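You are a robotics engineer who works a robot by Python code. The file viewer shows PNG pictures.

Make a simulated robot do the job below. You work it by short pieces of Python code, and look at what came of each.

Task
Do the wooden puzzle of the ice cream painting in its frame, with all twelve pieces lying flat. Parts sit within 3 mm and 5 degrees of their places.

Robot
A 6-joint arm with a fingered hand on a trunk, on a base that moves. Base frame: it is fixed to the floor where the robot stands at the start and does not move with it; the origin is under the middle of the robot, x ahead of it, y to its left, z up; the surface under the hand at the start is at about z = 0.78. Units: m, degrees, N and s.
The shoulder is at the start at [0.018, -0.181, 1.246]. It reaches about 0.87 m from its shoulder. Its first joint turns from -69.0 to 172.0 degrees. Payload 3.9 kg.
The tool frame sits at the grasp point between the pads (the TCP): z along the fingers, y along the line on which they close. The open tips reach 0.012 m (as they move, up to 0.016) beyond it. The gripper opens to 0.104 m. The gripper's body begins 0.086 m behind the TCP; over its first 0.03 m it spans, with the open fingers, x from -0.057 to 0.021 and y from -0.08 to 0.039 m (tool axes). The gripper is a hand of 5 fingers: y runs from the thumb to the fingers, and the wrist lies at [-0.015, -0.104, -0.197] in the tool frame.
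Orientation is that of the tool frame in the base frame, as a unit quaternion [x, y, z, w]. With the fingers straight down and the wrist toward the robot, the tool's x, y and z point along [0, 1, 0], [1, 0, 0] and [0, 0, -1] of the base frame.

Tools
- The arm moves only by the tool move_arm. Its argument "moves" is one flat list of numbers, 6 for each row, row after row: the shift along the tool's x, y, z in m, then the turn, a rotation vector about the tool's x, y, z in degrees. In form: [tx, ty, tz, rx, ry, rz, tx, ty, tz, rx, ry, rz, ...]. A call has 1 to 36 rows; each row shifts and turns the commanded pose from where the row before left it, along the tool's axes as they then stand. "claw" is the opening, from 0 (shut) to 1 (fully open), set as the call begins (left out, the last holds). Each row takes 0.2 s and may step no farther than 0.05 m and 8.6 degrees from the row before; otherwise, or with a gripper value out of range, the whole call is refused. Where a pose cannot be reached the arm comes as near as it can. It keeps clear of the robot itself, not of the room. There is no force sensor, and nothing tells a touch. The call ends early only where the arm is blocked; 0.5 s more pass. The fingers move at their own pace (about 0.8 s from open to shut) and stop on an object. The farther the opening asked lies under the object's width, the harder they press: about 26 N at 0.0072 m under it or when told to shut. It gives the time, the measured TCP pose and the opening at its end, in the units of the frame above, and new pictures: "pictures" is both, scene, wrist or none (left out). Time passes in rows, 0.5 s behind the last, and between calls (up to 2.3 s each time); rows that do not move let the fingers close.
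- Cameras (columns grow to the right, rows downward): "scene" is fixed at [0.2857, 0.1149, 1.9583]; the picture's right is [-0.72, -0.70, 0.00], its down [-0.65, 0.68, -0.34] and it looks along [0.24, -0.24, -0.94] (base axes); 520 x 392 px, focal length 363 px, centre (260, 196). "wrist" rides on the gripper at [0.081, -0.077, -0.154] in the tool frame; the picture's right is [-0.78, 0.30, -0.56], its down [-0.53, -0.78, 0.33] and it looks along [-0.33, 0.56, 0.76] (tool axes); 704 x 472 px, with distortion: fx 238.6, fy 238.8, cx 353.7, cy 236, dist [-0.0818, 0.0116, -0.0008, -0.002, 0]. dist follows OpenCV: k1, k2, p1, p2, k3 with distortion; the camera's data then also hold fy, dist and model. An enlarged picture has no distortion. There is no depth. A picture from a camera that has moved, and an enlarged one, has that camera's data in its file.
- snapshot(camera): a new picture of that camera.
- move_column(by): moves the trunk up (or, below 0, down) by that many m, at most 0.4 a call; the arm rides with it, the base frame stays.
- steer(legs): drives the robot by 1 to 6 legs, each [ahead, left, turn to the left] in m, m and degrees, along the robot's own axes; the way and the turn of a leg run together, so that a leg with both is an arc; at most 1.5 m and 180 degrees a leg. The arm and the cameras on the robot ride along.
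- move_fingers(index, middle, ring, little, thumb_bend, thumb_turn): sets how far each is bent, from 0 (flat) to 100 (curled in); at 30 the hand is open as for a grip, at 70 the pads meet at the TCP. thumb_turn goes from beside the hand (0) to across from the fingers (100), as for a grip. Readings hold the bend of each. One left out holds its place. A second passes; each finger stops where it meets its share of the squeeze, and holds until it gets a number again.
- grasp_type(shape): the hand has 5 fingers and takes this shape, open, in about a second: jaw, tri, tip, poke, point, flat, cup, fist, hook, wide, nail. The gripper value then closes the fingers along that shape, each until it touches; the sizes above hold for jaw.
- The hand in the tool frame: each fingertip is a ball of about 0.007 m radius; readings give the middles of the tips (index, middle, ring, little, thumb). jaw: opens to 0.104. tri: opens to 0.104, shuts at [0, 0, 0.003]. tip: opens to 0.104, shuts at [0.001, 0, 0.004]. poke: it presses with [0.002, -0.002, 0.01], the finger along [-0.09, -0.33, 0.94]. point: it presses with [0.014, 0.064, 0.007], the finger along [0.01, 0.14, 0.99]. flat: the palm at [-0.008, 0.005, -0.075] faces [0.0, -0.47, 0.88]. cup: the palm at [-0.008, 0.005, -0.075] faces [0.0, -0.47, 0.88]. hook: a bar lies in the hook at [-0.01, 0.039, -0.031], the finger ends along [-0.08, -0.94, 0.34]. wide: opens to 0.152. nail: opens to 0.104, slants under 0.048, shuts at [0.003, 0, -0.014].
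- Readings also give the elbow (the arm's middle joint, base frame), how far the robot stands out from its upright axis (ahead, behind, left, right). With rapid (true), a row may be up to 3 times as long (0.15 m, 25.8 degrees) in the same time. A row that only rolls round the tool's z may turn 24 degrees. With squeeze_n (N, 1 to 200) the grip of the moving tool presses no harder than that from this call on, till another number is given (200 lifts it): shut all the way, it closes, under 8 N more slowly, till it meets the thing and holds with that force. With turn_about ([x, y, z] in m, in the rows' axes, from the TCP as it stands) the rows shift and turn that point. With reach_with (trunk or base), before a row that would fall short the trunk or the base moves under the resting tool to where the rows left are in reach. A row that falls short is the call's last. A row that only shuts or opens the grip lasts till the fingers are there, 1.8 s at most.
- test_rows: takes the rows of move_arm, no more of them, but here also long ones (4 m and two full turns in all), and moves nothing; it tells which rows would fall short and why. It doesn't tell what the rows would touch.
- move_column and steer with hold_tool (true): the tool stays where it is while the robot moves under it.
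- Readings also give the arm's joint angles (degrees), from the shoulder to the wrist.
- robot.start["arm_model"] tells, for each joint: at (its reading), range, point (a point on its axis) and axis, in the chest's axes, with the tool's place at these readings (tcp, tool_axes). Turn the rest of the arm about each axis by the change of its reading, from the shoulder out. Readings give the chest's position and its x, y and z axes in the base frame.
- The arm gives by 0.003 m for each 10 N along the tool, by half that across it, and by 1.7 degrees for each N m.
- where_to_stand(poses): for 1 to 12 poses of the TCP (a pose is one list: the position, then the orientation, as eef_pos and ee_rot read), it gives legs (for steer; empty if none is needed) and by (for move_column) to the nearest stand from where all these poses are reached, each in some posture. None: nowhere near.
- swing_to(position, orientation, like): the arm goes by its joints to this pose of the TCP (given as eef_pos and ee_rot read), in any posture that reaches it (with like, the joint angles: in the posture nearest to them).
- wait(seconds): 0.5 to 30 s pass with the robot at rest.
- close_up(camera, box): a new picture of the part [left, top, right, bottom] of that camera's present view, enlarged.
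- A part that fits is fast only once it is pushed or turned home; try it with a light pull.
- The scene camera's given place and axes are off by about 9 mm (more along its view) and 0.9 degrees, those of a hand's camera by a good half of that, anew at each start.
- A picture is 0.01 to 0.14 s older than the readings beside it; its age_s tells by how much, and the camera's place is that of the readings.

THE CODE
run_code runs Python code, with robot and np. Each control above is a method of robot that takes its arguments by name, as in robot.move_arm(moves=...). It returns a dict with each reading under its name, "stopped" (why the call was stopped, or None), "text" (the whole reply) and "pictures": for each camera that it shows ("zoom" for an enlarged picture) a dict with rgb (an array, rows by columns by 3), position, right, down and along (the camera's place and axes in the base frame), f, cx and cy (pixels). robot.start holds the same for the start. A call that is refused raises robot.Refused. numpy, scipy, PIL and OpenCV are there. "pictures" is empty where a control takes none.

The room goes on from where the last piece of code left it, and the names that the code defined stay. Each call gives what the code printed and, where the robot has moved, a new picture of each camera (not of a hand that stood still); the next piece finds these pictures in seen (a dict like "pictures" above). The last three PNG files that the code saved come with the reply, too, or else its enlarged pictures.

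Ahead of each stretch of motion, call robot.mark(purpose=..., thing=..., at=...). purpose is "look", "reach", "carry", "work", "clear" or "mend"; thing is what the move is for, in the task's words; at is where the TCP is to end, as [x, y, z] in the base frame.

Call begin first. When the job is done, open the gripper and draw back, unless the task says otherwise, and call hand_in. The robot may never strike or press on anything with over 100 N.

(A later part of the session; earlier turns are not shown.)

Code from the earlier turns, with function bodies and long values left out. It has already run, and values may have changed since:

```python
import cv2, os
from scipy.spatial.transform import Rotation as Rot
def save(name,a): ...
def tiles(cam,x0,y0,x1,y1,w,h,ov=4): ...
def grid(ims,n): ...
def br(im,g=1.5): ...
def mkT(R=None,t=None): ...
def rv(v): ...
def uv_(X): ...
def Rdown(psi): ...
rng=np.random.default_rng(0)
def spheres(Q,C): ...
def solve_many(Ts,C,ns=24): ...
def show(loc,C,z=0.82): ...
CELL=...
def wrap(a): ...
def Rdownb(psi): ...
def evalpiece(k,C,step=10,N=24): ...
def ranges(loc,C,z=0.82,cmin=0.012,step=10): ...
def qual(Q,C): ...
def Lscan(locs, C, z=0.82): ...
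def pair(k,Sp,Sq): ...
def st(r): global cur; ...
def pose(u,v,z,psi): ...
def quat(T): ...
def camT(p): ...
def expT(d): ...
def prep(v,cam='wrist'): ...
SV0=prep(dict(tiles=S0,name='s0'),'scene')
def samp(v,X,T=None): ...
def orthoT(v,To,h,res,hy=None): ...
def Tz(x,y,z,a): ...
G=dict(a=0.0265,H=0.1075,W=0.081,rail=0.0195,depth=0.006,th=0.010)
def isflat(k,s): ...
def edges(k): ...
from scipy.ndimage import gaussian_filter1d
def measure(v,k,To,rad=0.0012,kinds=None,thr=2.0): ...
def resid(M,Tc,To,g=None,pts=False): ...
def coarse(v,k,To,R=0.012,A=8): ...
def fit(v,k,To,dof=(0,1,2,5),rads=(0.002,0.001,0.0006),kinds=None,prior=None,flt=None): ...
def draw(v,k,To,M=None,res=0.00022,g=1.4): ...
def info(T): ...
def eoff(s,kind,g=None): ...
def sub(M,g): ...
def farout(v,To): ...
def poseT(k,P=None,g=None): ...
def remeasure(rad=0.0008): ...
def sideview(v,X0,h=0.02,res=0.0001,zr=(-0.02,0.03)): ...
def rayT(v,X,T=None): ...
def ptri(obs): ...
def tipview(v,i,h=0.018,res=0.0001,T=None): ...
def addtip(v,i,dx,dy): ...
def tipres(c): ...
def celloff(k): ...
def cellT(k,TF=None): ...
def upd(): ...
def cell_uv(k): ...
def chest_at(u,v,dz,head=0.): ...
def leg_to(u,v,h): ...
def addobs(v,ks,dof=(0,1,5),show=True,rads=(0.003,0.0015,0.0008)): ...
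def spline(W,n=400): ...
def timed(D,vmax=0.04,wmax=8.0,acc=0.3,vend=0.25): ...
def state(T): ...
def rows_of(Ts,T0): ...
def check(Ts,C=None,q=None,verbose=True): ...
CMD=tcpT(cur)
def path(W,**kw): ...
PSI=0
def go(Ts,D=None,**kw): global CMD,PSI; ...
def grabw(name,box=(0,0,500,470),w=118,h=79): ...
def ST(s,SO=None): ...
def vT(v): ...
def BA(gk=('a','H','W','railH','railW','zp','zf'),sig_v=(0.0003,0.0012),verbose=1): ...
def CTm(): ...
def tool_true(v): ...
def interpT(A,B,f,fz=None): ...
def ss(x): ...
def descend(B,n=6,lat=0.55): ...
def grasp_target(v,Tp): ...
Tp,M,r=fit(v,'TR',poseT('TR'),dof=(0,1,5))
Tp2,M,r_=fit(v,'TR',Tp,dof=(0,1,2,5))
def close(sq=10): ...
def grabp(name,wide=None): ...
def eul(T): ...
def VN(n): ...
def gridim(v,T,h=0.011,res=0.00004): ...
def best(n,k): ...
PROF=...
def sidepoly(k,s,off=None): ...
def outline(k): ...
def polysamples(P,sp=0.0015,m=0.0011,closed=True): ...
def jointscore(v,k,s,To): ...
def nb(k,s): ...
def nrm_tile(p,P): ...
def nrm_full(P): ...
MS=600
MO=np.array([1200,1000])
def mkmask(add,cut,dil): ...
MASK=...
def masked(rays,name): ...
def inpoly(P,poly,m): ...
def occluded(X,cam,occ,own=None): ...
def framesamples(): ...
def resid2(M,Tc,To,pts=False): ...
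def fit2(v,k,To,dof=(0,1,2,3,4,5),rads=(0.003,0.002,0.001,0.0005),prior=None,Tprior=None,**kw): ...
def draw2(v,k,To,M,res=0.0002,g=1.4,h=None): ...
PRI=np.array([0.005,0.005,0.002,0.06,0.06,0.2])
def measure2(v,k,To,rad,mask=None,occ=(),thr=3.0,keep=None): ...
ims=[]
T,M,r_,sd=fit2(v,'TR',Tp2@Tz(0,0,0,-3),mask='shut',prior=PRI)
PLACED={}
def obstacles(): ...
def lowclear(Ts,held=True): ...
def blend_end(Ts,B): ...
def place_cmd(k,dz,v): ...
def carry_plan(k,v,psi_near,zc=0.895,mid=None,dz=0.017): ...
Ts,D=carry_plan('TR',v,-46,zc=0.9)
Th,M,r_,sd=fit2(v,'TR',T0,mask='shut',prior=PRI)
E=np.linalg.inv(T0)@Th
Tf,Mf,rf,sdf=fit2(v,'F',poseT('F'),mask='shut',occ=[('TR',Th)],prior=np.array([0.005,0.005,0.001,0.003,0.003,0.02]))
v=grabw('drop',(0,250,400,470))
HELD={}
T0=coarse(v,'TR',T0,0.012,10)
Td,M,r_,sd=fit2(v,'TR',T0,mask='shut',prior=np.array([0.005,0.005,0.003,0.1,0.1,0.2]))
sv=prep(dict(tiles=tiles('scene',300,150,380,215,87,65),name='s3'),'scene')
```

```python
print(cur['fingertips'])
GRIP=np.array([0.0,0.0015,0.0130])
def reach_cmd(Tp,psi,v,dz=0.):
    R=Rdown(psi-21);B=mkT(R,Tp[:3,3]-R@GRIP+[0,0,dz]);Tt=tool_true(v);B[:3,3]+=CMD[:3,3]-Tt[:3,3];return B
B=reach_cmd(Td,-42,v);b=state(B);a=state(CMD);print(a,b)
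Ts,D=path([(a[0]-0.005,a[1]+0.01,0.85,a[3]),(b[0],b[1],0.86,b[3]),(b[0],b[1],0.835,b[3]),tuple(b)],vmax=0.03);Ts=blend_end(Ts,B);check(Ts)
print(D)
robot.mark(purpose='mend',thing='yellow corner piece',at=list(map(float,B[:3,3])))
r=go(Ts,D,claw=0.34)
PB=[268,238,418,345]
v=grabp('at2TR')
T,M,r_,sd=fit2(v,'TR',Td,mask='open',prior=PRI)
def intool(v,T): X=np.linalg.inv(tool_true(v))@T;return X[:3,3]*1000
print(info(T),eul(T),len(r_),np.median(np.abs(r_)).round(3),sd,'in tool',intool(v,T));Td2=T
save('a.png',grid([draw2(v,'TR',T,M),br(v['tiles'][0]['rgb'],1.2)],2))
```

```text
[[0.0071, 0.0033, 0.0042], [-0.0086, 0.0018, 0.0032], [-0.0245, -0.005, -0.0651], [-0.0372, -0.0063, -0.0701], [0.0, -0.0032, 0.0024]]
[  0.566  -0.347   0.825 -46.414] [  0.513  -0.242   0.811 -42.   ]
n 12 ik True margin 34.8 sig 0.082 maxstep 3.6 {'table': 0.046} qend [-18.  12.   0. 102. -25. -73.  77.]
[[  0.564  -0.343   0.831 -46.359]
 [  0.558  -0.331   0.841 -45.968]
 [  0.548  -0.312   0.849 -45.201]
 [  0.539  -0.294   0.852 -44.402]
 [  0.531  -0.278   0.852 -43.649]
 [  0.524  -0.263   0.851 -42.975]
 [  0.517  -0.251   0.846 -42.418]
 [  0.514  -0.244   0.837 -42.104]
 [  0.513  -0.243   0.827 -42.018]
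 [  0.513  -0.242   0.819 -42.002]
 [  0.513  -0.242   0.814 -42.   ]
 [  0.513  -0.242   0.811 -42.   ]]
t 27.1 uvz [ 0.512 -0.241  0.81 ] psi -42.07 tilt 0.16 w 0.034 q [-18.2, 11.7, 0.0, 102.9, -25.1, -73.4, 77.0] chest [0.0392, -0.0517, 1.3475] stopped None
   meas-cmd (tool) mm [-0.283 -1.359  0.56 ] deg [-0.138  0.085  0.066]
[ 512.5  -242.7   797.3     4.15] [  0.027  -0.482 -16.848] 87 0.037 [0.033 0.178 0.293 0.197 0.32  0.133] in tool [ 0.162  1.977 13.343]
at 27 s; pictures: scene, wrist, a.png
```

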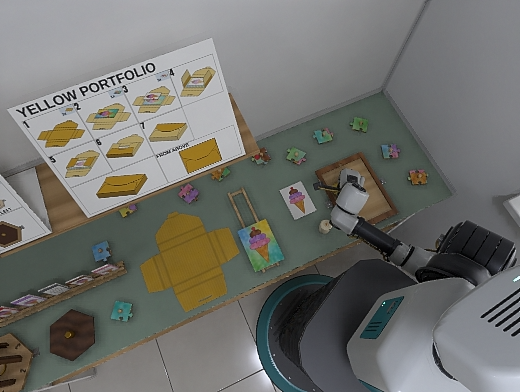

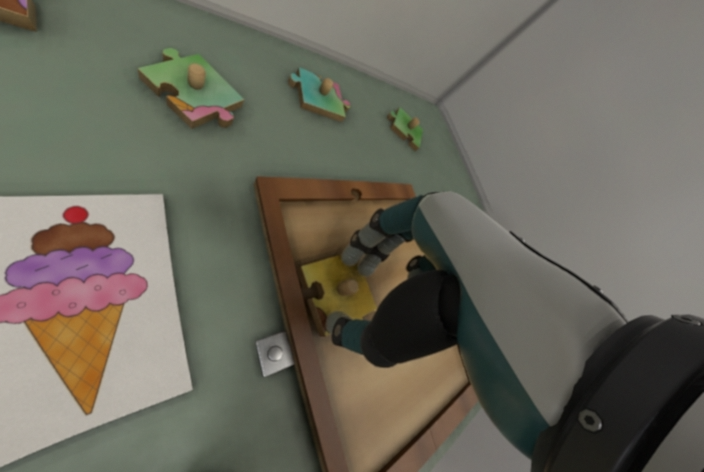

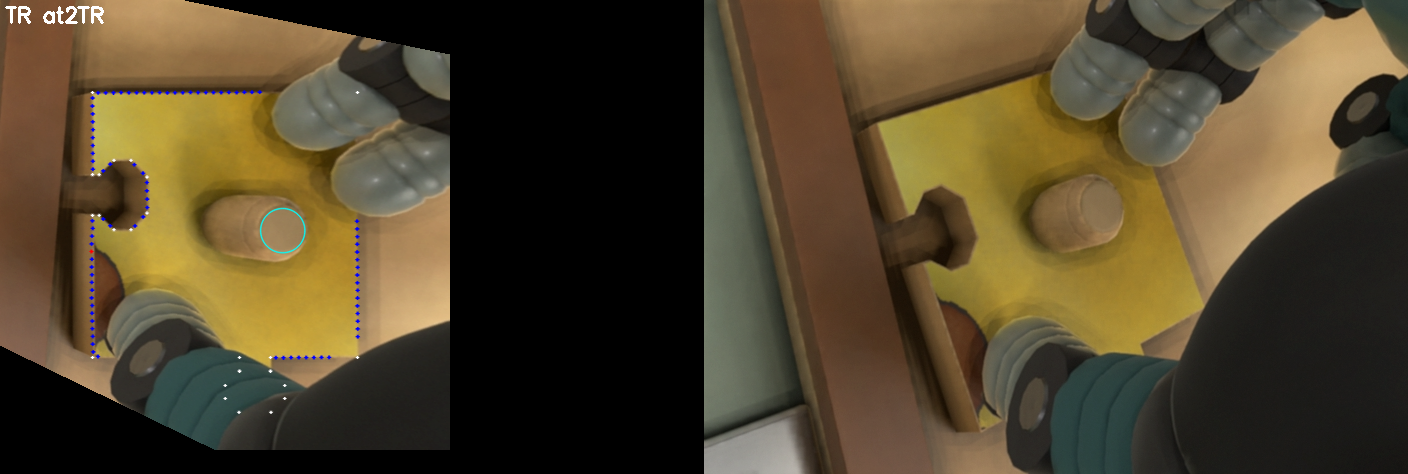

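```python
def close(c=0.043,sq=15):
    r=st(robot.move_arm(moves=[0]*6,claw=c,squeeze_n=sq));print(r['fingertips'][:2],r['fingertips'][4],r['bend']);return r
close()
v=grabp('grip2TR')
T,M,r_,sd=fit2(v,'TR',Td2,mask='shut',prior=PRI)
print(info(T),eul(T),len(r_),np.median(np.abs(r_)).round(3),sd,'in tool',intool(v,T))
save('a.png',grid([draw2(v,'TR',T,M),br(v['tiles'][0]['rgb'],1.2)],2))
```

```text
t 28.6 uvz [ 0.512 -0.242  0.811] psi -42.07 tilt 0.26 w 0.0054 q [-18.2, 11.7, 0.0, 103.0, -25.1, -73.4, 77.0] chest [0.0391, -0.0516, 1.3475] stopped None
[[0.0087, 0.0125, 0.0047], [-0.0093, 0.0036, 0.0004]] [0.0006, -0.0051, 0.0007] [65.0, 71.0, 100.0, 100.0, 68.0, 100.0]
[ 514.5  -240.4   799.9     5.04] [  2.392   3.046 -15.961] 72 0.019 [0.038 0.131 0.198 0.246 0.362 0.147] in tool [ 4.119  1.73  12.821]
at 29 s; pictures: scene, wrist, a.png
```

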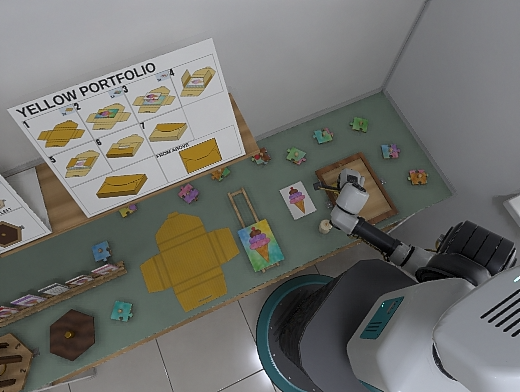

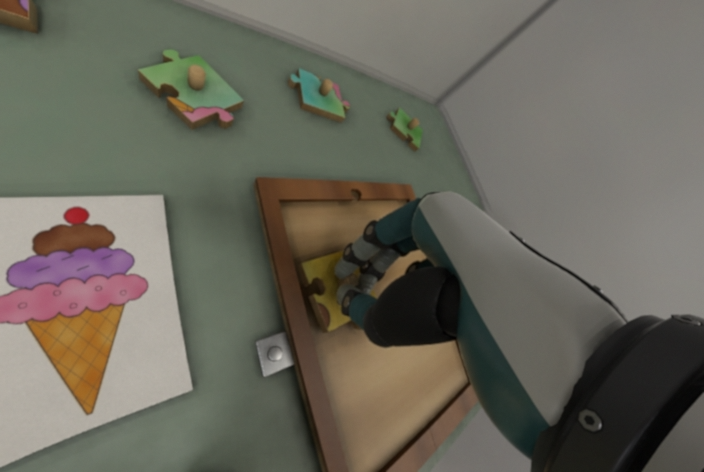

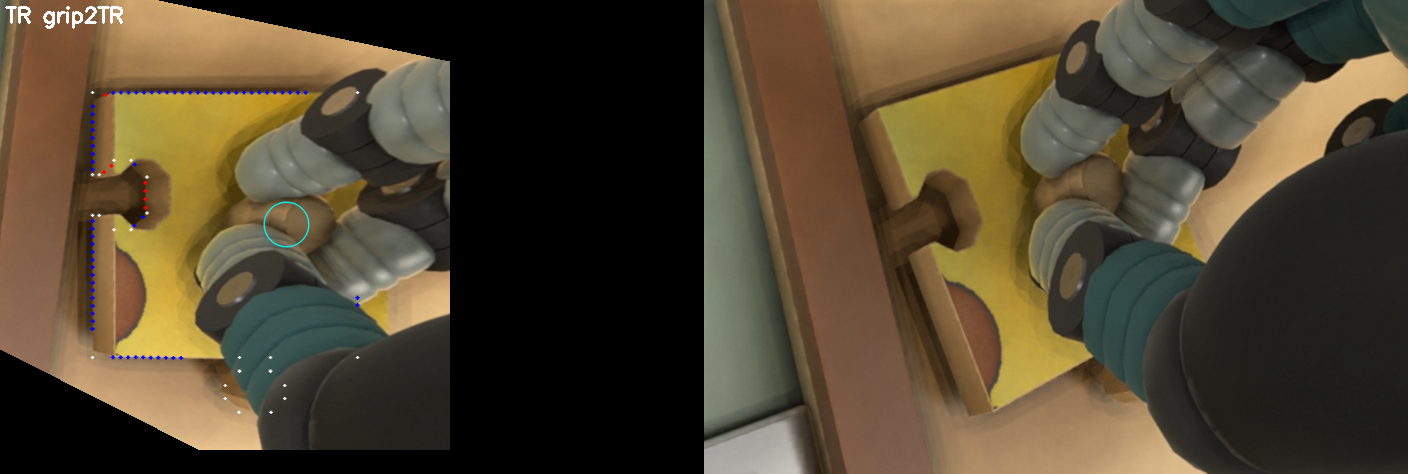

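```python
r=st(robot.move_arm(moves=[0]*6,claw=0.30));print(r['fingertips'],r['bend'])
v=grabp('at3TR')
T0=coarse(v,'TR',Td2,0.006,8)
T,M,r_,sd=fit2(v,'TR',T0,mask='open',prior=PRI)
print(info(T),eul(T),len(r_),np.median(np.abs(r_)).round(3),sd,'in tool',intool(v,T));Td2=T
save('a.png',grid([draw2(v,'TR',T,M),br(v['tiles'][0]['rgb'],1.2)],2))
```

```text
t 29.7 uvz [ 0.512 -0.242  0.811] psi -42.07 tilt 0.26 w 0.0316 q [-18.2, 11.8, 0.0, 102.9, -25.0, -73.4, 77.0] chest [0.0392, -0.0517, 1.3475] stopped None
[[0.0081, 0.0226, 0.0038], [-0.0093, 0.0225, 0.0036], [-0.0246, -0.007, -0.056], [-0.0358, -0.0082, -0.0624], [0.0002, -0.0235, 0.0023]] [58.0, 58.0, 96.0, 96.0, 58.0, 100.0]
[ 515.9  -241.    796.3     6.05] [  0.152  -0.414 -14.951] 94 0.026 [0.03  0.128 0.214 0.16  0.275 0.099] in tool [ 4.293  2.447 13.172]
at 30 s; pictures: scene, wrist, a.png
```

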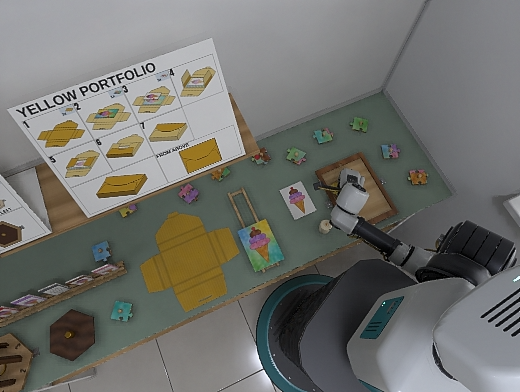

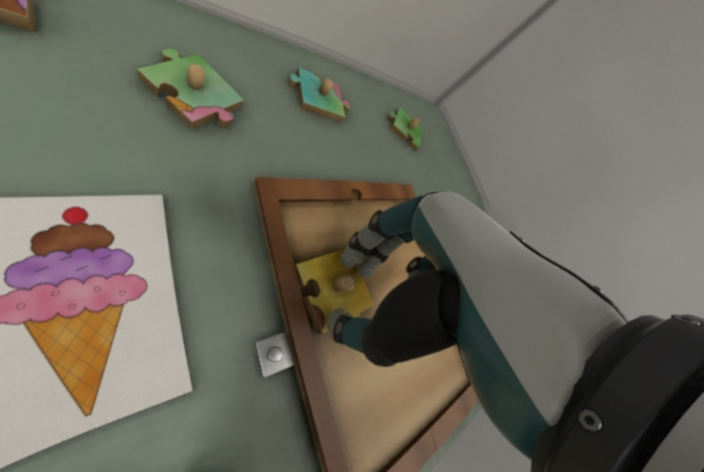

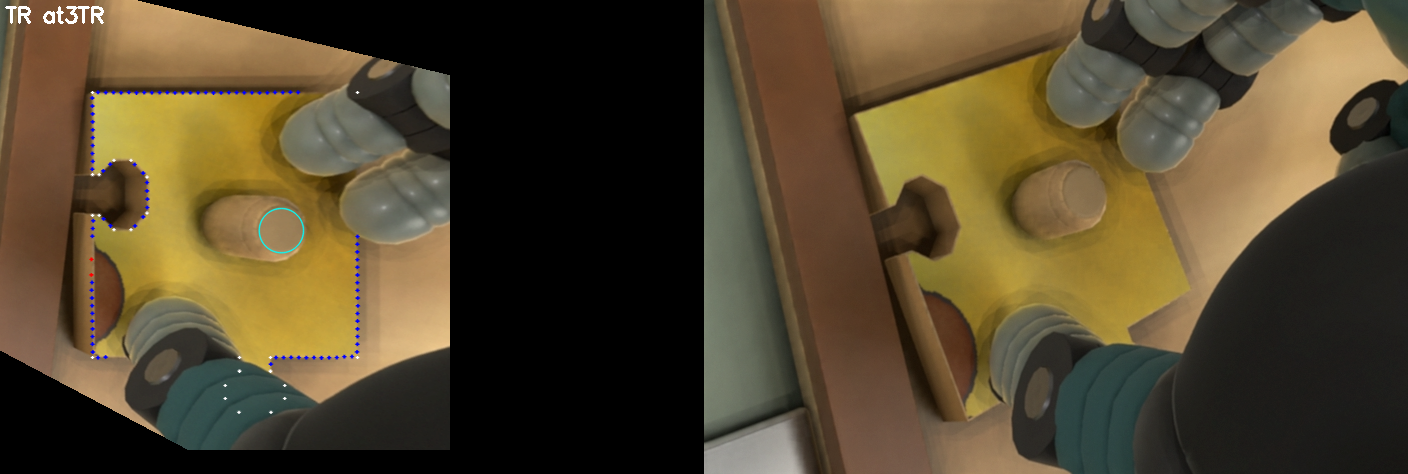

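```python
GRIP=np.array([-0.0003,0.001,0.0130])
B=grasp_target(v,Td2);go([interpT(CMD,B,0.6),B])
def cage(i=68.5,m=68.5,t=68):
    r=st(robot.move_fingers(index=i,middle=m,thumb_bend=t));print(r['fingertips'][:2],r['fingertips'][4],r['bend'],r['shape']);return r
cage()
v=grabp('grip3TR')
T0=tool_true(v)@mkT(Rot.from_matrix((np.linalg.inv(tool_true(v))@Td2)[:3,:3]).as_matrix(),GRIP)
T,M,r_,sd=fit2(v,'TR',T0,mask='shut',prior=PRI)
print(info(T),eul(T),len(r_),np.median(np.abs(r_)).round(3),sd,'in tool',intool(v,T))
save('a.png',grid([draw2(v,'TR',T,M),br(v['tiles'][0]['rgb'],1.2)],2))
```

```text
t 30.4 uvz [ 0.516 -0.24   0.809] psi -42.07 tilt 0.26 w 0.0318 q [-17.4, 11.6, 0.0, 102.3, -25.1, -73.5, 76.7] chest [0.0394, -0.0518, 1.3475] stopped None
   meas-cmd (tool) mm [-1.163 -0.254  1.292] deg [-0.285  0.314  0.066]
t 31.7 uvz [ 0.516 -0.24   0.809] psi -42.07 tilt 0.26 w 0.0069 q [-17.4, 11.5, 0.0, 102.3, -25.2, -73.4, 76.7] chest [0.0393, -0.0517, 1.3475] stopped None
[[0.0066, 0.0094, 0.0042], [-0.0111, 0.0109, 0.0042]] [0.0004, -0.0122, 0.003] [67.0, 68.0, 95.0, 96.0, 68.0, 100.0] fingers
[ 514.2  -241.3   798.4     6.79] [  0.247  -0.401 -14.212] 82 0.03 [0.036 0.105 0.179 0.183 0.372 0.156] in tool [-1.324  0.482 13.046]
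at 32 s; pictures: scene, wrist, a.png
```

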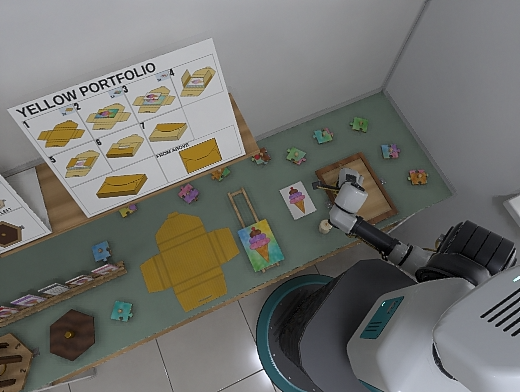

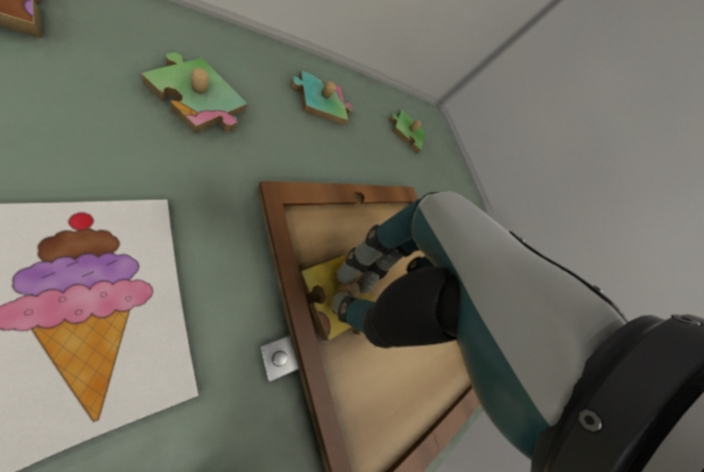

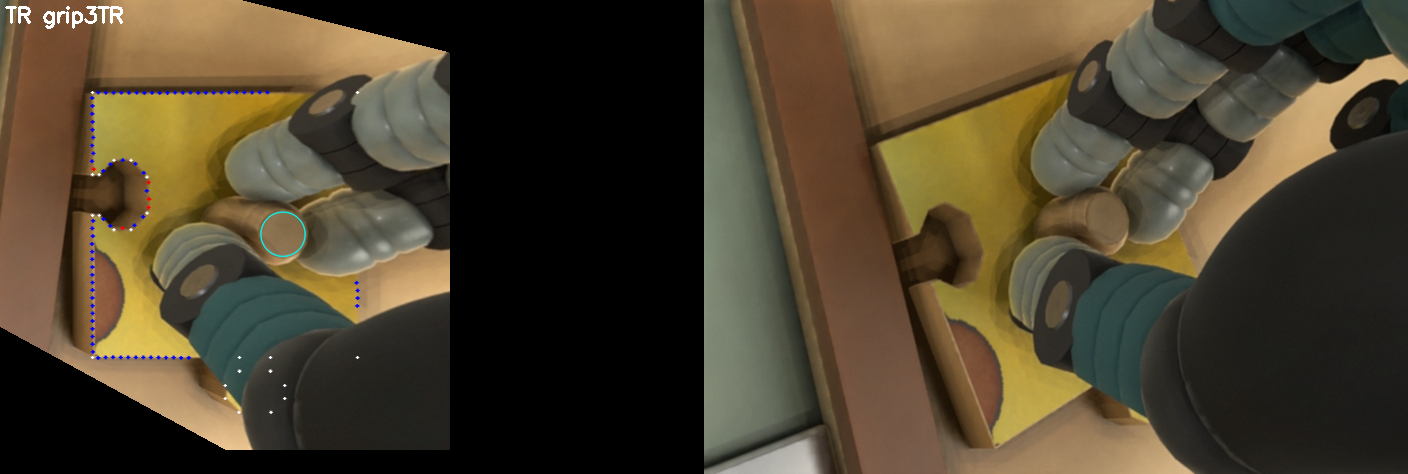

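```python
HELD=dict(k='TR',T=np.linalg.inv(tool_true(v))@T,Tc=np.linalg.inv(vT(v))@T)
B=place_cmd('TR',0.014,v);a=state(CMD);b=state(B);print(a,b)
Ts,D=path([(a[0],a[1],a[2]+0.012,a[3]),(a[0],a[1]-0.005,b[2]+0.006,a[3]),(b[0],b[1],b[2]+0.006,b[3]),tuple(b)],vmax=0.02,acc=0.2);Ts=blend_end(Ts,B);check(Ts)
robot.mark(purpose='carry',thing='yellow corner piece',at=list(map(float,B[:3,3]-[0,0,0.011])))
r=go(Ts,D);print(r['fingertips'][:2],r['fingertips'][4],r['bend'])
FP=np.array([0.005,0.005,0.001,0.003,0.003,0.02])
def look_held(name,wide=(60,130,500,470)):
    v=grabp(name,wide);k=HELD['k'];T0=vT(v)@HELD['Tc']
    Th,M,r_,sd=fit2(v,k,T0,mask='shut',prior=np.array([0.003,0.003,0.001,0.04,0.04,0.1]),rads=(0.002,0.001,0.0005));E=np.linalg.inv(T0)@Th
    print('held',info(Th),eul(Th)[:2],len(r_),np.median(np.abs(r_)).round(3),sd,'\n slip',E[:3,3]*1000,eul(E),'in tool',intool(v,Th))
    return v,Th,M
v,Th,M=look_held('pre2TR')
Tf,Mf,rf,sdf=fit2(v,'F',poseT('F'),mask='shut',occ=[('TR',Th)],prior=FP);print('frame',info(Tf),eul(Tf),len(rf),np.median(np.abs(rf)),sdf,'map',info(poseT('F')))
save('a.png',grid([draw2(v,'TR',Th,M,0.00015),draw2(v,'F',Tf,Mf,0.0004)],2))
```

```text
[  0.517  -0.24    0.811 -42.   ] [  0.566  -0.345   0.821 -49.765]
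n 16 ik True margin 34.5 sig 0.090 maxstep 2.5 {'table': 0.048} qend [-16.  31.   0.  95.  -7. -73.  87.]
t 35.4 uvz [ 0.566 -0.346  0.82 ] psi -49.66 tilt 0.23 w 0.0043 q [-16.8, 31.1, 0.0, 96.0, -8.0, -73.4, 87.5] chest [0.0388, -0.0539, 1.3474] stopped None
   meas-cmd (tool) mm [-1.071  0.389  0.581] deg [-0.02   0.225 -0.104]
[[0.0063, 0.0089, 0.004], [-0.0097, 0.0119, 0.0047]] [-0.0002, -0.0104, 0.0017] [70.0, 66.0, 95.0, 96.0, 67.0, 100.0]
held [ 563.2  -346.4   806.6    -2.23] [-1.876  0.2  ] 41 0.154 [0.086 0.244 0.446 0.342 1.047 0.317] 
 slip [-0.826  0.343 -0.186] [-1.953  0.453 -1.456] in tool [-1.718 -0.321 13.231]
frame [ 483.8  -292.1   793.9    -0.92] [  0.044   0.075 -21.918] 216 0.06780180469814767 [0.029 0.067 0.072 0.081 0.041 0.025] map [ 483.7  -291.8   794.6    -0.98]
at 35 s; pictures: scene, wrist, a.png
```

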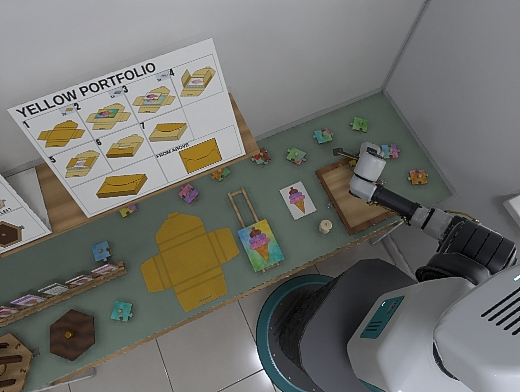

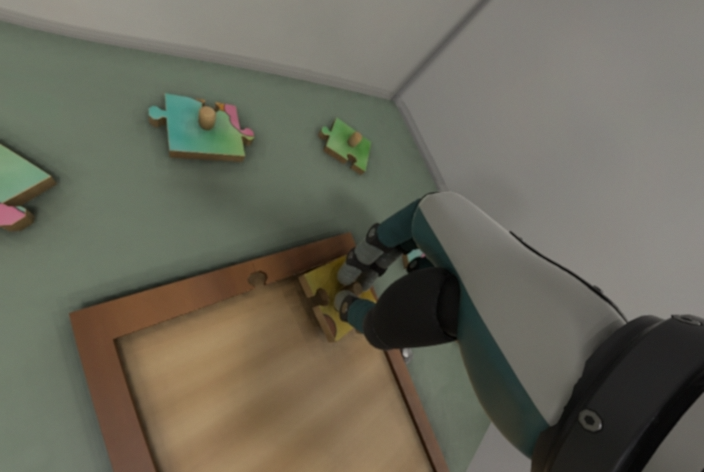

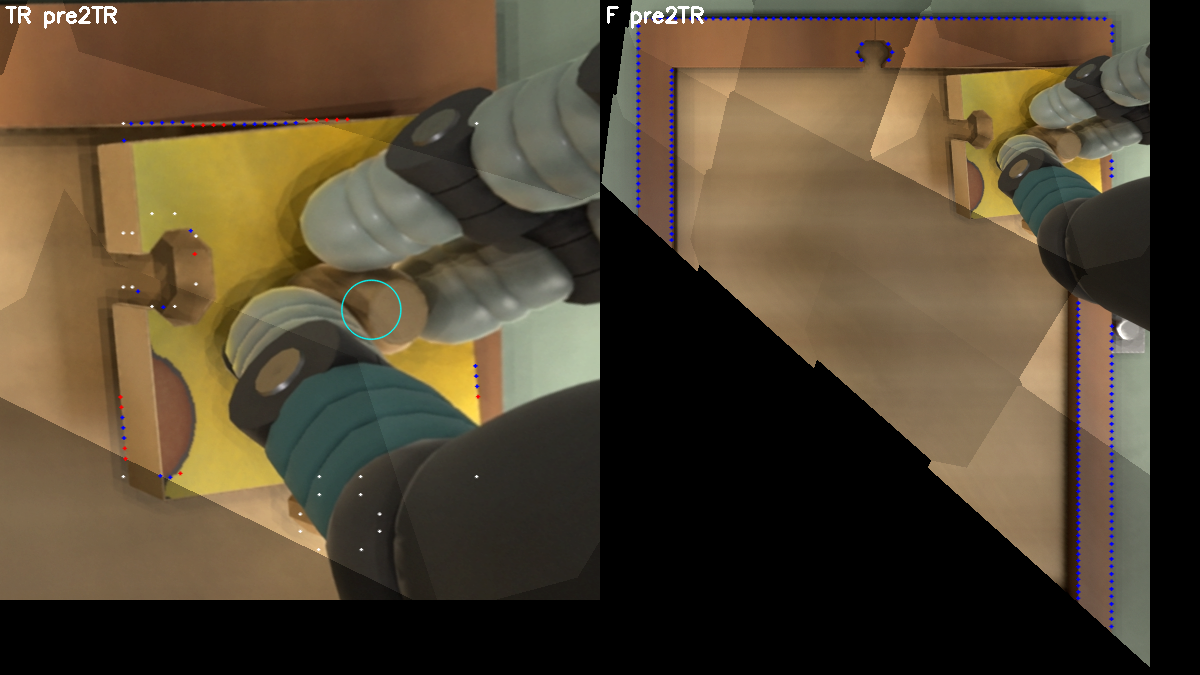

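```python
REF={}
def setref(k,v,To): REF[k]=cv2.GaussianBlur(orthoT(v,To,0.045,0.0002).astype(np.float32),(0,0),1.0)
setref('TR',VN('start'),fit2(VN('start'),'TR',poseT('TR'),dof=(0,1,5))[0])
def chrom(c): c=c+6;return c[...,:2]/c.sum(-1,keepdims=True)
def refcol(k,P):
    i=np.round((0.045-P[...,0])/0.0002-0.5).astype(int);j=np.round((0.045-P[...,1])/0.0002-0.5).astype(int);return REF[k][i,j]
def cem(v,k,T0,sig=(0.002,0.002,0.001,0.1,0.1,0.08),mask='shut',pivot=0.009,it=9,N=500):
    p,n=polysamples(outline(k),0.002,0.0012);Tc=vT(v);tile=v['tiles'][0];im=chrom(cv2.GaussianBlur(tile['rgb'].astype(np.float32),(0,0),1.0));H,W=im.shape[:2]
    ds=np.array([0.0006,0.0012,0.0022]);Pi=p[:,None]-n[:,None]*ds[:,None];Po=p[:,None]+n[:,None]*ds[:,None]
    ref=chrom(refcol(k,Pi));P=np.concatenate([Pi,Po],1);P=np.concatenate([P,0*P[...,:1]],-1)
    Pv=mkT(t=[0,0,pivot]);B=np.linalg.inv(Tc)@T0@Pv;sig=np.array(sig);mu=np.zeros(6);cov=np.diag(sig**2);Pl=(P-[0,0,pivot]).reshape(-1,3)
    for i in range(it):
        X=rng.multivariate_normal(mu,cov,N);X[0]=mu
        R=B[:3,:3]@Rot.from_rotvec(X[:,3:]).as_matrix();t=X[:,:3]@B[:3,:3].T+B[:3,3]
        d=np.einsum('nij,pj->npi',R,Pl)+t[:,None];xy=d[...,:2]/d[...,2:]
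        a=np.round(xy[...,0]*tile['f']+tile['cx']-0.5).astype(int);b=np.round(xy[...,1]*tile['f']+tile['cy']-0.5).astype(int)
        q=np.round(xy*MS+MO).astype(int);ok=(a>=0)&(a<W)&(b>=0)&(b<H)&(MASK[mask][q[...,1],q[...,0]]==0)
        c=im[b.clip(0,H-1),a.clip(0,W-1)].reshape(N,len(p),6,2);ok=ok.reshape(N,len(p),6);ok=ok[...,:3]&ok[...,3:]
        si=np.exp(-((c[:,:,:3]-ref)**2).sum(-1)/(2*0.03**2));so=np.exp(-((c[:,:,3:]-ref[:,:1])**2).sum(-1)/(2*0.03**2))
        sc=((si-so*0.8-0.3)*ok).sum((1,2))-0.5*((X/sig)**2).sum(1)
        e=X[np.argsort(-sc)[:N//10]];mu=e.mean(0);cov=np.cov(e.T)*1.3+np.diag((sig*0.02)**2)
    return T0@Pv@expT(mu)@np.linalg.inv(Pv)
def look_held(name,wide=(60,130,500,470),v=None):
    v=v or grabp(name,wide);k=HELD['k'];T0=vT(v)@HELD['Tc'];T1=cem(v,k,T0)
    Th,M,r_,sd=fit2(v,k,T1,mask='shut',prior=np.array([0.004,0.004,0.002,0.2,0.2,0.2]),Tprior=T0,rads=(0.001,0.0007,0.0005));E=np.linalg.inv(T0)@Th
    X=np.linalg.inv(tool_true(v))@Th
    print('held',info(Th),'tilt',eul(Th)[:2],len(r_),np.median(np.abs(r_)).round(3),'sd',sd,'\n slip',E[:3,3]*1000,eul(E),'in tool',X[:3,3]*1000,'axis',np.degrees(X[:2,2]))
    return v,Th,M
v,Th,M=look_held('',v=VN('pre2TR'))
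v2,Th2,M2=look_held('',v=VN('grip2TR'))
save('a.png',grid([draw2(v,'TR',Th,M,0.00015),draw2(v2,'TR',Th2,M2,0.00015)],2))
```

```text
held [ 562.9  -347.7   807.3     3.18] tilt [ 5.486 -1.302] 57 0.073 sd [0.252 0.457 0.623 0.258 0.691 0.423] 
 slip [-1.159 -0.996  0.543] [ 5.433 -1.044  3.947] in tool [-2.855  0.468 12.51 ] axis [-4.376  3.891]
held [ 514.7  -244.8   800.7     4.54] tilt [0.106 3.255] 81 0.026 sd [0.039 0.122 0.187 0.187 0.344 0.142] 
 slip [ 4.685 -1.697  0.95 ] [-0.218  3.594 -2.229] in tool [ 1.075  4.85  12.1  ] axis [2.494 2.519]
at 35 s; pictures: a.png
```

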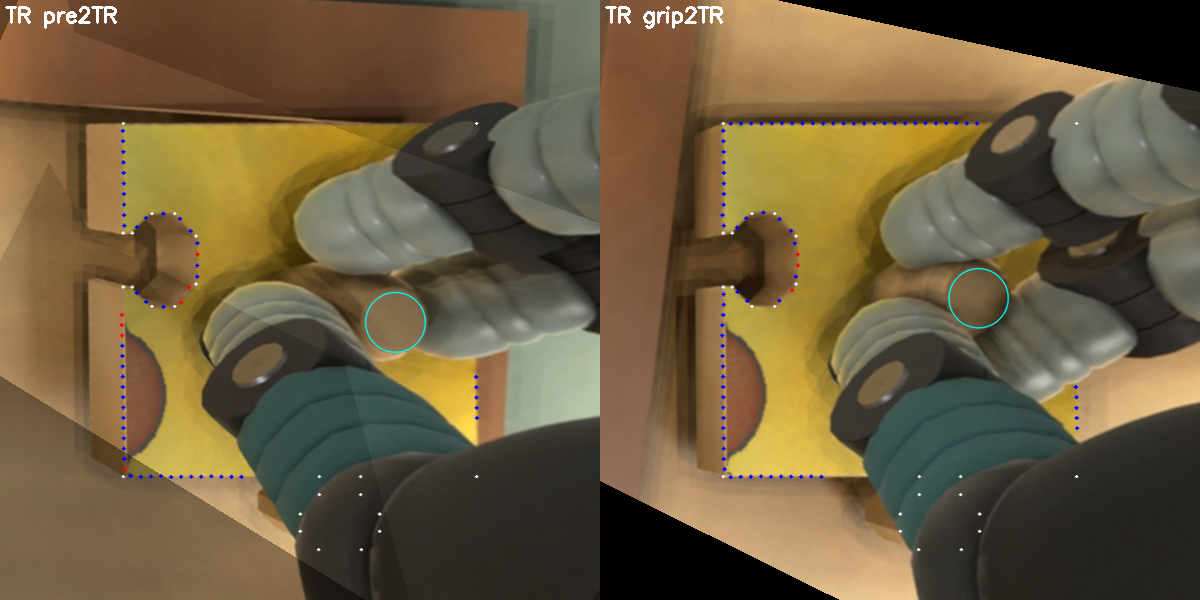

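```python
def measure2(v,k,To,rad,mask=None,occ=(),thr=3.0,keep=None):
    Tc=vT(v);co=(Tc[:3,3]-To[:3,3])@To[:3,:3]
    if k=='F':p,n,kind=framesamples();th=G['depth']
    else:p,n=polysamples(outline(k));kind=np.zeros(len(p));th=G['th']
    vis=((co[:2]-p)*n).sum(1)/co[2]
    g=np.ones(len(p),bool)
    if k=='F': g&=~((kind==1)&(vis>0))
    p3=np.c_[p,0*p[:,0]];n3=np.c_[n,0*p[:,0]];X=p3@To[:3,:3].T+To[:3,3]
    if mask:
        for e in (-1,0,1): g&=~masked((X+e*min(rad,0.001)*n3@To[:3,:3].T-Tc[:3,3])@Tc[:3,:3],mask)
    oc=[o for o in occ if o[0]!=k]+([(k,To)] if k!='F' else [])
    g&=~occluded(X,Tc[:3,3],oc,k)
    if keep is not None: g&=keep(X,p,n,vis,kind)
    p3,n3,vis,kind=p3[g],n3[g],vis[g],kind[g]
    E=dict(p=np.zeros((0,3)),n=np.zeros((0,3)),ray=np.zeros((0,3)),m=np.zeros(0),vis=np.zeros(0))
    if not len(p3):return E
    px=np.linalg.norm(co)/v['tiles'][0]['f'];step=min(px*0.4,0.0001);sg=max(px*0.8,0.0001)/step
    o=np.arange(-rad-4*sg*step,rad+4*sg*step,step);t3=np.c_[-n3[:,1],n3[:,0],n3[:,2]];al=np.linspace(-0.0006,0.0006,7)
    P=p3[:,None,None]+al[None,:,None,None]*t3[:,None,None]+o[None,None,:,None]*n3[:,None,None]
    im,ok=samp(v,P@To[:3,:3].T+To[:3,3]);pr=im.mean(1);ok=ok.all((1,2))
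    gr=gaussian_filter1d(pr,sg,axis=1,order=1)*sg*2.5*1.25;m=np.linalg.norm(gr,axis=2)/1.73
    thin=(vis>0)&(vis*th<0.0006)
    i=(kind==0)&(vis>0)&~thin
    if k=='F': m[i]=(-gr[i].mean(2)).clip(0)
    elif k in REF:
        # where the paint is bright, use the step from paint to wall; where dark, the step from rim to wall
        c=refcol(k,p3[:,:2]-n3[:,:2]*0.0009);dark=(c@[0.3,0.6,0.1]<0.62*np.percentile(REF[k][130:320,130:320]@[0.3,0.6,0.1],85))
        j=i&dark;m[j]=(-gr[j]@np.array([0.6,0.3,0.1])).clip(0)
        j=i&~dark;m[j]=(-gr[j]@np.array([0.35,0.5,0.15])).clip(0)
    else: m[i]=(-gr[i]@np.array([0.6,0.3,0.1])).clip(0)
    w=np.exp(-0.5*(o/(rad*0.9))**2)*(np.abs(o)<=rad);I=[];R=[];Mm=[]
    for i in np.where(ok)[0]:
        pk=np.where((m[i,1:-1]>m[i,:-2])&(m[i,1:-1]>=m[i,2:]))[0]+1
        if not len(pk):continue
        j=pk[np.argmax(m[i,pk]*w[pk])]
        if m[i,j]*w[j]<thr:continue
        a,b,c=m[i,j-1:j+2];e=o[j]+step*0.5*(a-c)/(a-2*b+c)
        d=(To[:3,:3]@(p3[i]+n3[i]*e)+To[:3,3]-Tc[:3,3])@Tc[:3,:3];I.append(i);R.append(d/d[2]);Mm.append(min(m[i,j],3) if thin[i] else m[i,j])
    if not I:return E
    return dict(p=p3[I],n=n3[I],ray=np.array(R),m=np.array(Mm),vis=vis[I])
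v,Th,M=look_held('',v=VN('pre2TR'));HELD['Tc']=np.linalg.inv(vT(v))@Th
r=st(robot.wait(seconds=1.5));print(r['fingertips'][:2],r['fingertips'][4],r['bend'])
v2,Th2,M2=look_held('pre3TR')
save('a.png',grid([draw2(v,'TR',Th,M,0.00015),draw2(v2,'TR',Th2,M2,0.00015)],2))
```

```text
held [ 562.9  -347.6   807.4     3.28] tilt [ 5.509 -1.495] 82 0.059 sd [0.103 0.208 0.289 0.152 0.472 0.275] 
 slip [-1.12  -0.93   0.652] [ 5.457 -1.236  4.051] in tool [-2.783  0.445 12.4  ] axis [-4.536  3.801]
t 36.9 uvz [ 0.566 -0.346  0.82 ] psi -49.66 tilt 0.23 w 0.0043 q [-16.8, 31.0, 0.0, 96.0, -8.0, -73.4, 87.5] chest [0.0389, -0.0539, 1.3474] stopped None
[[0.0063, 0.0089, 0.004], [-0.0097, 0.0119, 0.0047]] [-0.0002, -0.0104, 0.0017] [70.0, 66.0, 95.0, 96.0, 67.0, 100.0]
held [ 562.9 -347.4  807.4    3.3] tilt [ 5.497 -1.54 ] 81 0.048 sd [0.104 0.208 0.289 0.152 0.464 0.271] 
 slip [0.001 0.009 0.009] [-0.013 -0.036  0.022] in tool [-2.777  0.439 12.391] axis [-4.557  3.769]
at 37 s; pictures: scene, wrist, a.png
```

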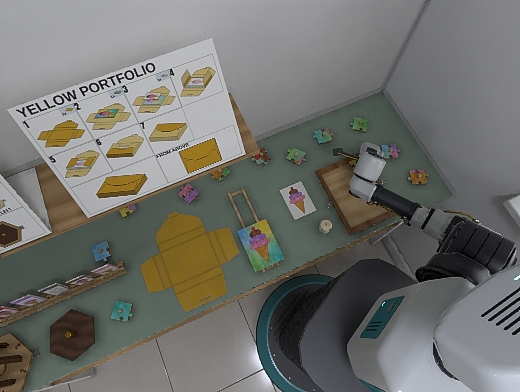

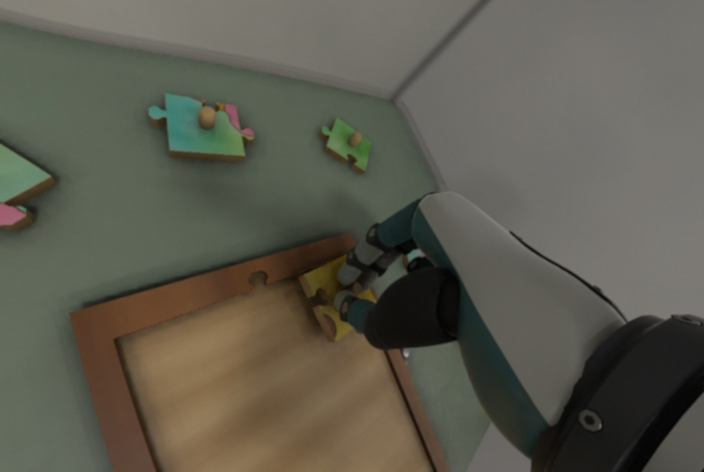

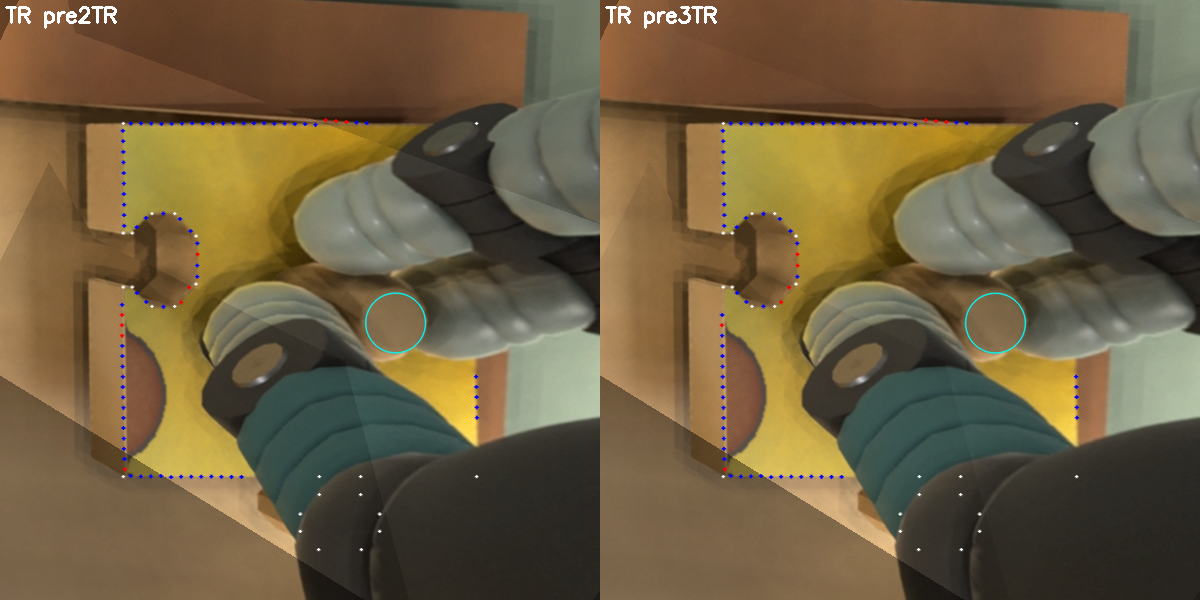

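```python
SHP=['a','H','W','Ho','Wo','rim'];G.update(Ho=G['H']+G['railH'],Wo=G['W']+G['railW'],rim=0.0002)
def framesamples():
    H,W=G['H'],G['W'];so=np.array([(H-y,x) for x,y in PROF['s']])
    p,n=polysamples(np.array([(H,-W)]+list(so)+[(H,W),(-H,W),(-H,-W)]),0.0025,0.0013);n=-n
    g=p[:,0]<H+0.0002;p,n=p[g],n[g]
    Ho,Wo=G['Ho'],G['Wo'];p2,n2=polysamples(np.array([(Ho,-Wo),(Ho,Wo),(-Ho,Wo),(-Ho,-Wo)]),0.003,0.003)
    return np.concatenate([p,p2]),np.concatenate([n,n2]),np.concatenate([np.zeros(len(p)),np.ones(len(p2))])
def measure2(v,k,To,rad,mask=None,occ=(),thr=2.0,keep=None):
    Tc=vT(v);co=(Tc[:3,3]-To[:3,3])@To[:3,:3]
    if k=='F':p,n,kind=framesamples();th=G['depth']
    else:p,n=polysamples(outline(k));kind=np.zeros(len(p));th=G['th']
    vis=((co[:2]-p)*n).sum(1)/co[2];g=np.ones(len(p),bool)
    if k=='F': g&=~((kind==1)&(vis>0))&~((vis>0)&(vis*th<0.0012))
    p3=np.c_[p,0*p[:,0]];n3=np.c_[n,0*p[:,0]];X=p3@To[:3,:3].T+To[:3,3]
    if mask:
        for e in (-1,0,1): g&=~masked((X+e*min(rad,0.001)*n3@To[:3,:3].T-Tc[:3,3])@Tc[:3,:3],mask)
    oc=[o for o in occ if o[0]!=k]+([(k,To)] if k!='F' else [])
    g&=~occluded(X,Tc[:3,3],oc,k)
    if keep is not None: g&=keep(X,p,n,vis,kind)
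    p3,n3,vis,kind=p3[g],n3[g],vis[g],kind[g]
    E=dict(p=np.zeros((0,3)),n=np.zeros((0,3)),ray=np.zeros((0,3)),m=np.zeros(0),vis=np.zeros(0),J=np.zeros((0,6)))
    if not len(p3):return E
    px=np.linalg.norm(co)/v['tiles'][0]['f'];step=min(px*0.4,0.0001);sg=max(px*0.9,0.00012)/step;pad=max(3*px,0.0004)
    o=np.arange(-rad-pad-2*step,rad+pad+2*step,step);t3=np.c_[-n3[:,1],n3[:,0],n3[:,2]];al=np.linspace(-0.0006,0.0006,7)
    P=p3[:,None,None]+al[None,:,None,None]*t3[:,None,None]+o[None,None,:,None]*n3[:,None,None]
    im,ok=samp(v,P@To[:3,:3].T+To[:3,3]);pr=im.mean(1);ok=ok.all((1,2))
    gr=gaussian_filter1d(pr,sg,axis=1,order=1,mode='nearest')*sg*2.5*1.25;m=np.linalg.norm(gr,axis=2)/1.73
    ci=pr[:,:5].mean(1)+1;cq=pr[:,-5:].mean(1)+1
    if k!='F':
        wood=np.array([0.74,0.56,0.37])*WB.get(v['cam'],1);cq=np.where((vis*th>0.0008)[:,None],wood,cq)
    oh=cq/np.linalg.norm(cq,axis=1)[:,None];w=ci-(ci*oh).sum(1)[:,None]*oh;sn=np.linalg.norm(w,axis=1)/np.linalg.norm(ci,axis=1);w/=np.linalg.norm(w,axis=1)[:,None]+1e-9
    ch=sn>0.09
    m[ch]=(-(gr[ch]*w[ch][:,None]).sum(2)).clip(0)
    wall=(k=='F')&(kind==0)&(vis>0);m[wall]=(-gr[wall].mean(2)).clip(0)
    weak=(~ch)&(vis>0)&(k!='F')
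    ww=np.exp(-0.5*(o/(rad*0.9))**2)*(np.abs(o)<=rad);I=[];R=[];Mm=[]
    for i in np.where(ok&~weak)[0]:
        pk=np.where((m[i,1:-1]>m[i,:-2])&(m[i,1:-1]>=m[i,2:]))[0]+1
        if not len(pk):continue
        j=pk[np.argmax(m[i,pk]*ww[pk])]
        if m[i,j]*ww[j]<thr:continue
        a,b,c=m[i,j-1:j+2];e=o[j]+step*0.5*(a-c)/(a-2*b+c)
        d=(To[:3,:3]@(p3[i]+n3[i]*e)+To[:3,3]-Tc[:3,3])@Tc[:3,:3];I.append(i);R.append(d/d[2]);Mm.append(m[i,j])
    if not I:return E
    p,n,kind,wall=p3[I],n3[I],kind[I],wall[I];J=np.zeros((len(I),6));ax=np.abs(n[:,0])>0.5
    if k=='F':
        J[:,1]=-1.*(ax&(kind==0));J[:,2]=-1.*(~ax&(kind==0));J[:,3]=ax&(kind==1);J[:,4]=~ax&(kind==1);J[:,5]=wall
        p=p+n*(wall*G['rim'])[:,None]
    else:
        sx=np.abs(p[:,0])>np.abs(p[:,1]);J[:,0]=np.where(sx,np.sign(p[:,0])*n[:,0],np.sign(p[:,1])*n[:,1])
    return dict(p=p,n=n,ray=np.array(R),m=np.array(Mm),vis=vis[I],J=J,g0=np.array([G[s] for s in SHP]))
WB={}
for v_,k in [(VN('steer1'),'BM'),(VN('pre3TR'),'TR'),(SV0,'L1')]:
    T=Th2 if k=='TR' else fit(v_,k,poseT(k),dof=(0,1,5))[0]
    P=np.array([[(x,G['a'],-0.004) for x in (-0.02,-0.015,0.015,0.02)]]);c=samp(v_,P@T[:3,:3].T+T[:3,3])[0][0];print(v_['name'],c/np.linalg.norm(c,axis=1)[:,None])
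ims=[]
for n,k,mk,T0 in [('hovTR','TR','open',Tp),('atTR','TR','open',Tp),('pre3TR','TR','shut',Th2),('steer1','L2',None,poseT('L2')),('steer1','TM',None,poseT('TM')),('steer1','BM',None,poseT('BM'))]:
    v_=VN(n);T,M,r_,sd=fit2(v_,k,T0,mask=mk,prior=np.array([0.004,0.004,0.002,0.2,0.2,0.2]),rads=(0.0012,0.0007,0.0004))
    print(n,info(T),eul(T),len(r_),np.median(np.abs(r_)).round(3),sd);ims.append(draw2(v_,k,T,M))
save('a.png',grid(ims,3))
```

```text
steer1 [[0.714 0.587 0.382]
 [0.714 0.589 0.379]
 [0.716 0.589 0.376]
 [0.724 0.584 0.367]]
pre3TR [[0.754 0.565 0.336]
 [0.747 0.568 0.345]
 [0.752 0.569 0.332]
 [0.747 0.571 0.341]]
s0 [[0.716 0.584 0.383]
 [0.712 0.586 0.386]
 [0.7   0.593 0.398]
 [0.709 0.581 0.399]]
hovTR [408.7  -23.   790.8  153.24] [  0.395  -0.016 132.238] 116 0.016 [0.02  0.081 0.154 0.106 0.185 0.08 ]
atTR [409.1  -23.1  790.8  153.25] [  0.145   0.249 132.249] 86 0.021 [0.029 0.196 0.33  0.184 0.31  0.143]
pre3TR [ 562.7  -348.5   805.6     2.88] [  5.929   1.081 -18.124] 67 0.051 [0.038 0.141 0.185 0.132 0.342 0.151]
steer1 [ 698.8  -167.7   789.6  -143.88] [  -0.246   -0.12  -164.881] 162 0.033 [0.089 0.116 0.233 0.103 0.115 0.053]
steer1 [753.5  -52.2  789.7   90.58] [ 0.078 -0.016 69.584] 164 0.051 [0.058 0.177 0.226 0.077 0.096 0.056]
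steer1 [760.1  108.7  789.   109.14] [ 0.073  0.028 88.142] 146 0.033 [0.117 0.252 0.244 0.057 0.074 0.061]
at 37 s; pictures: a.png
```

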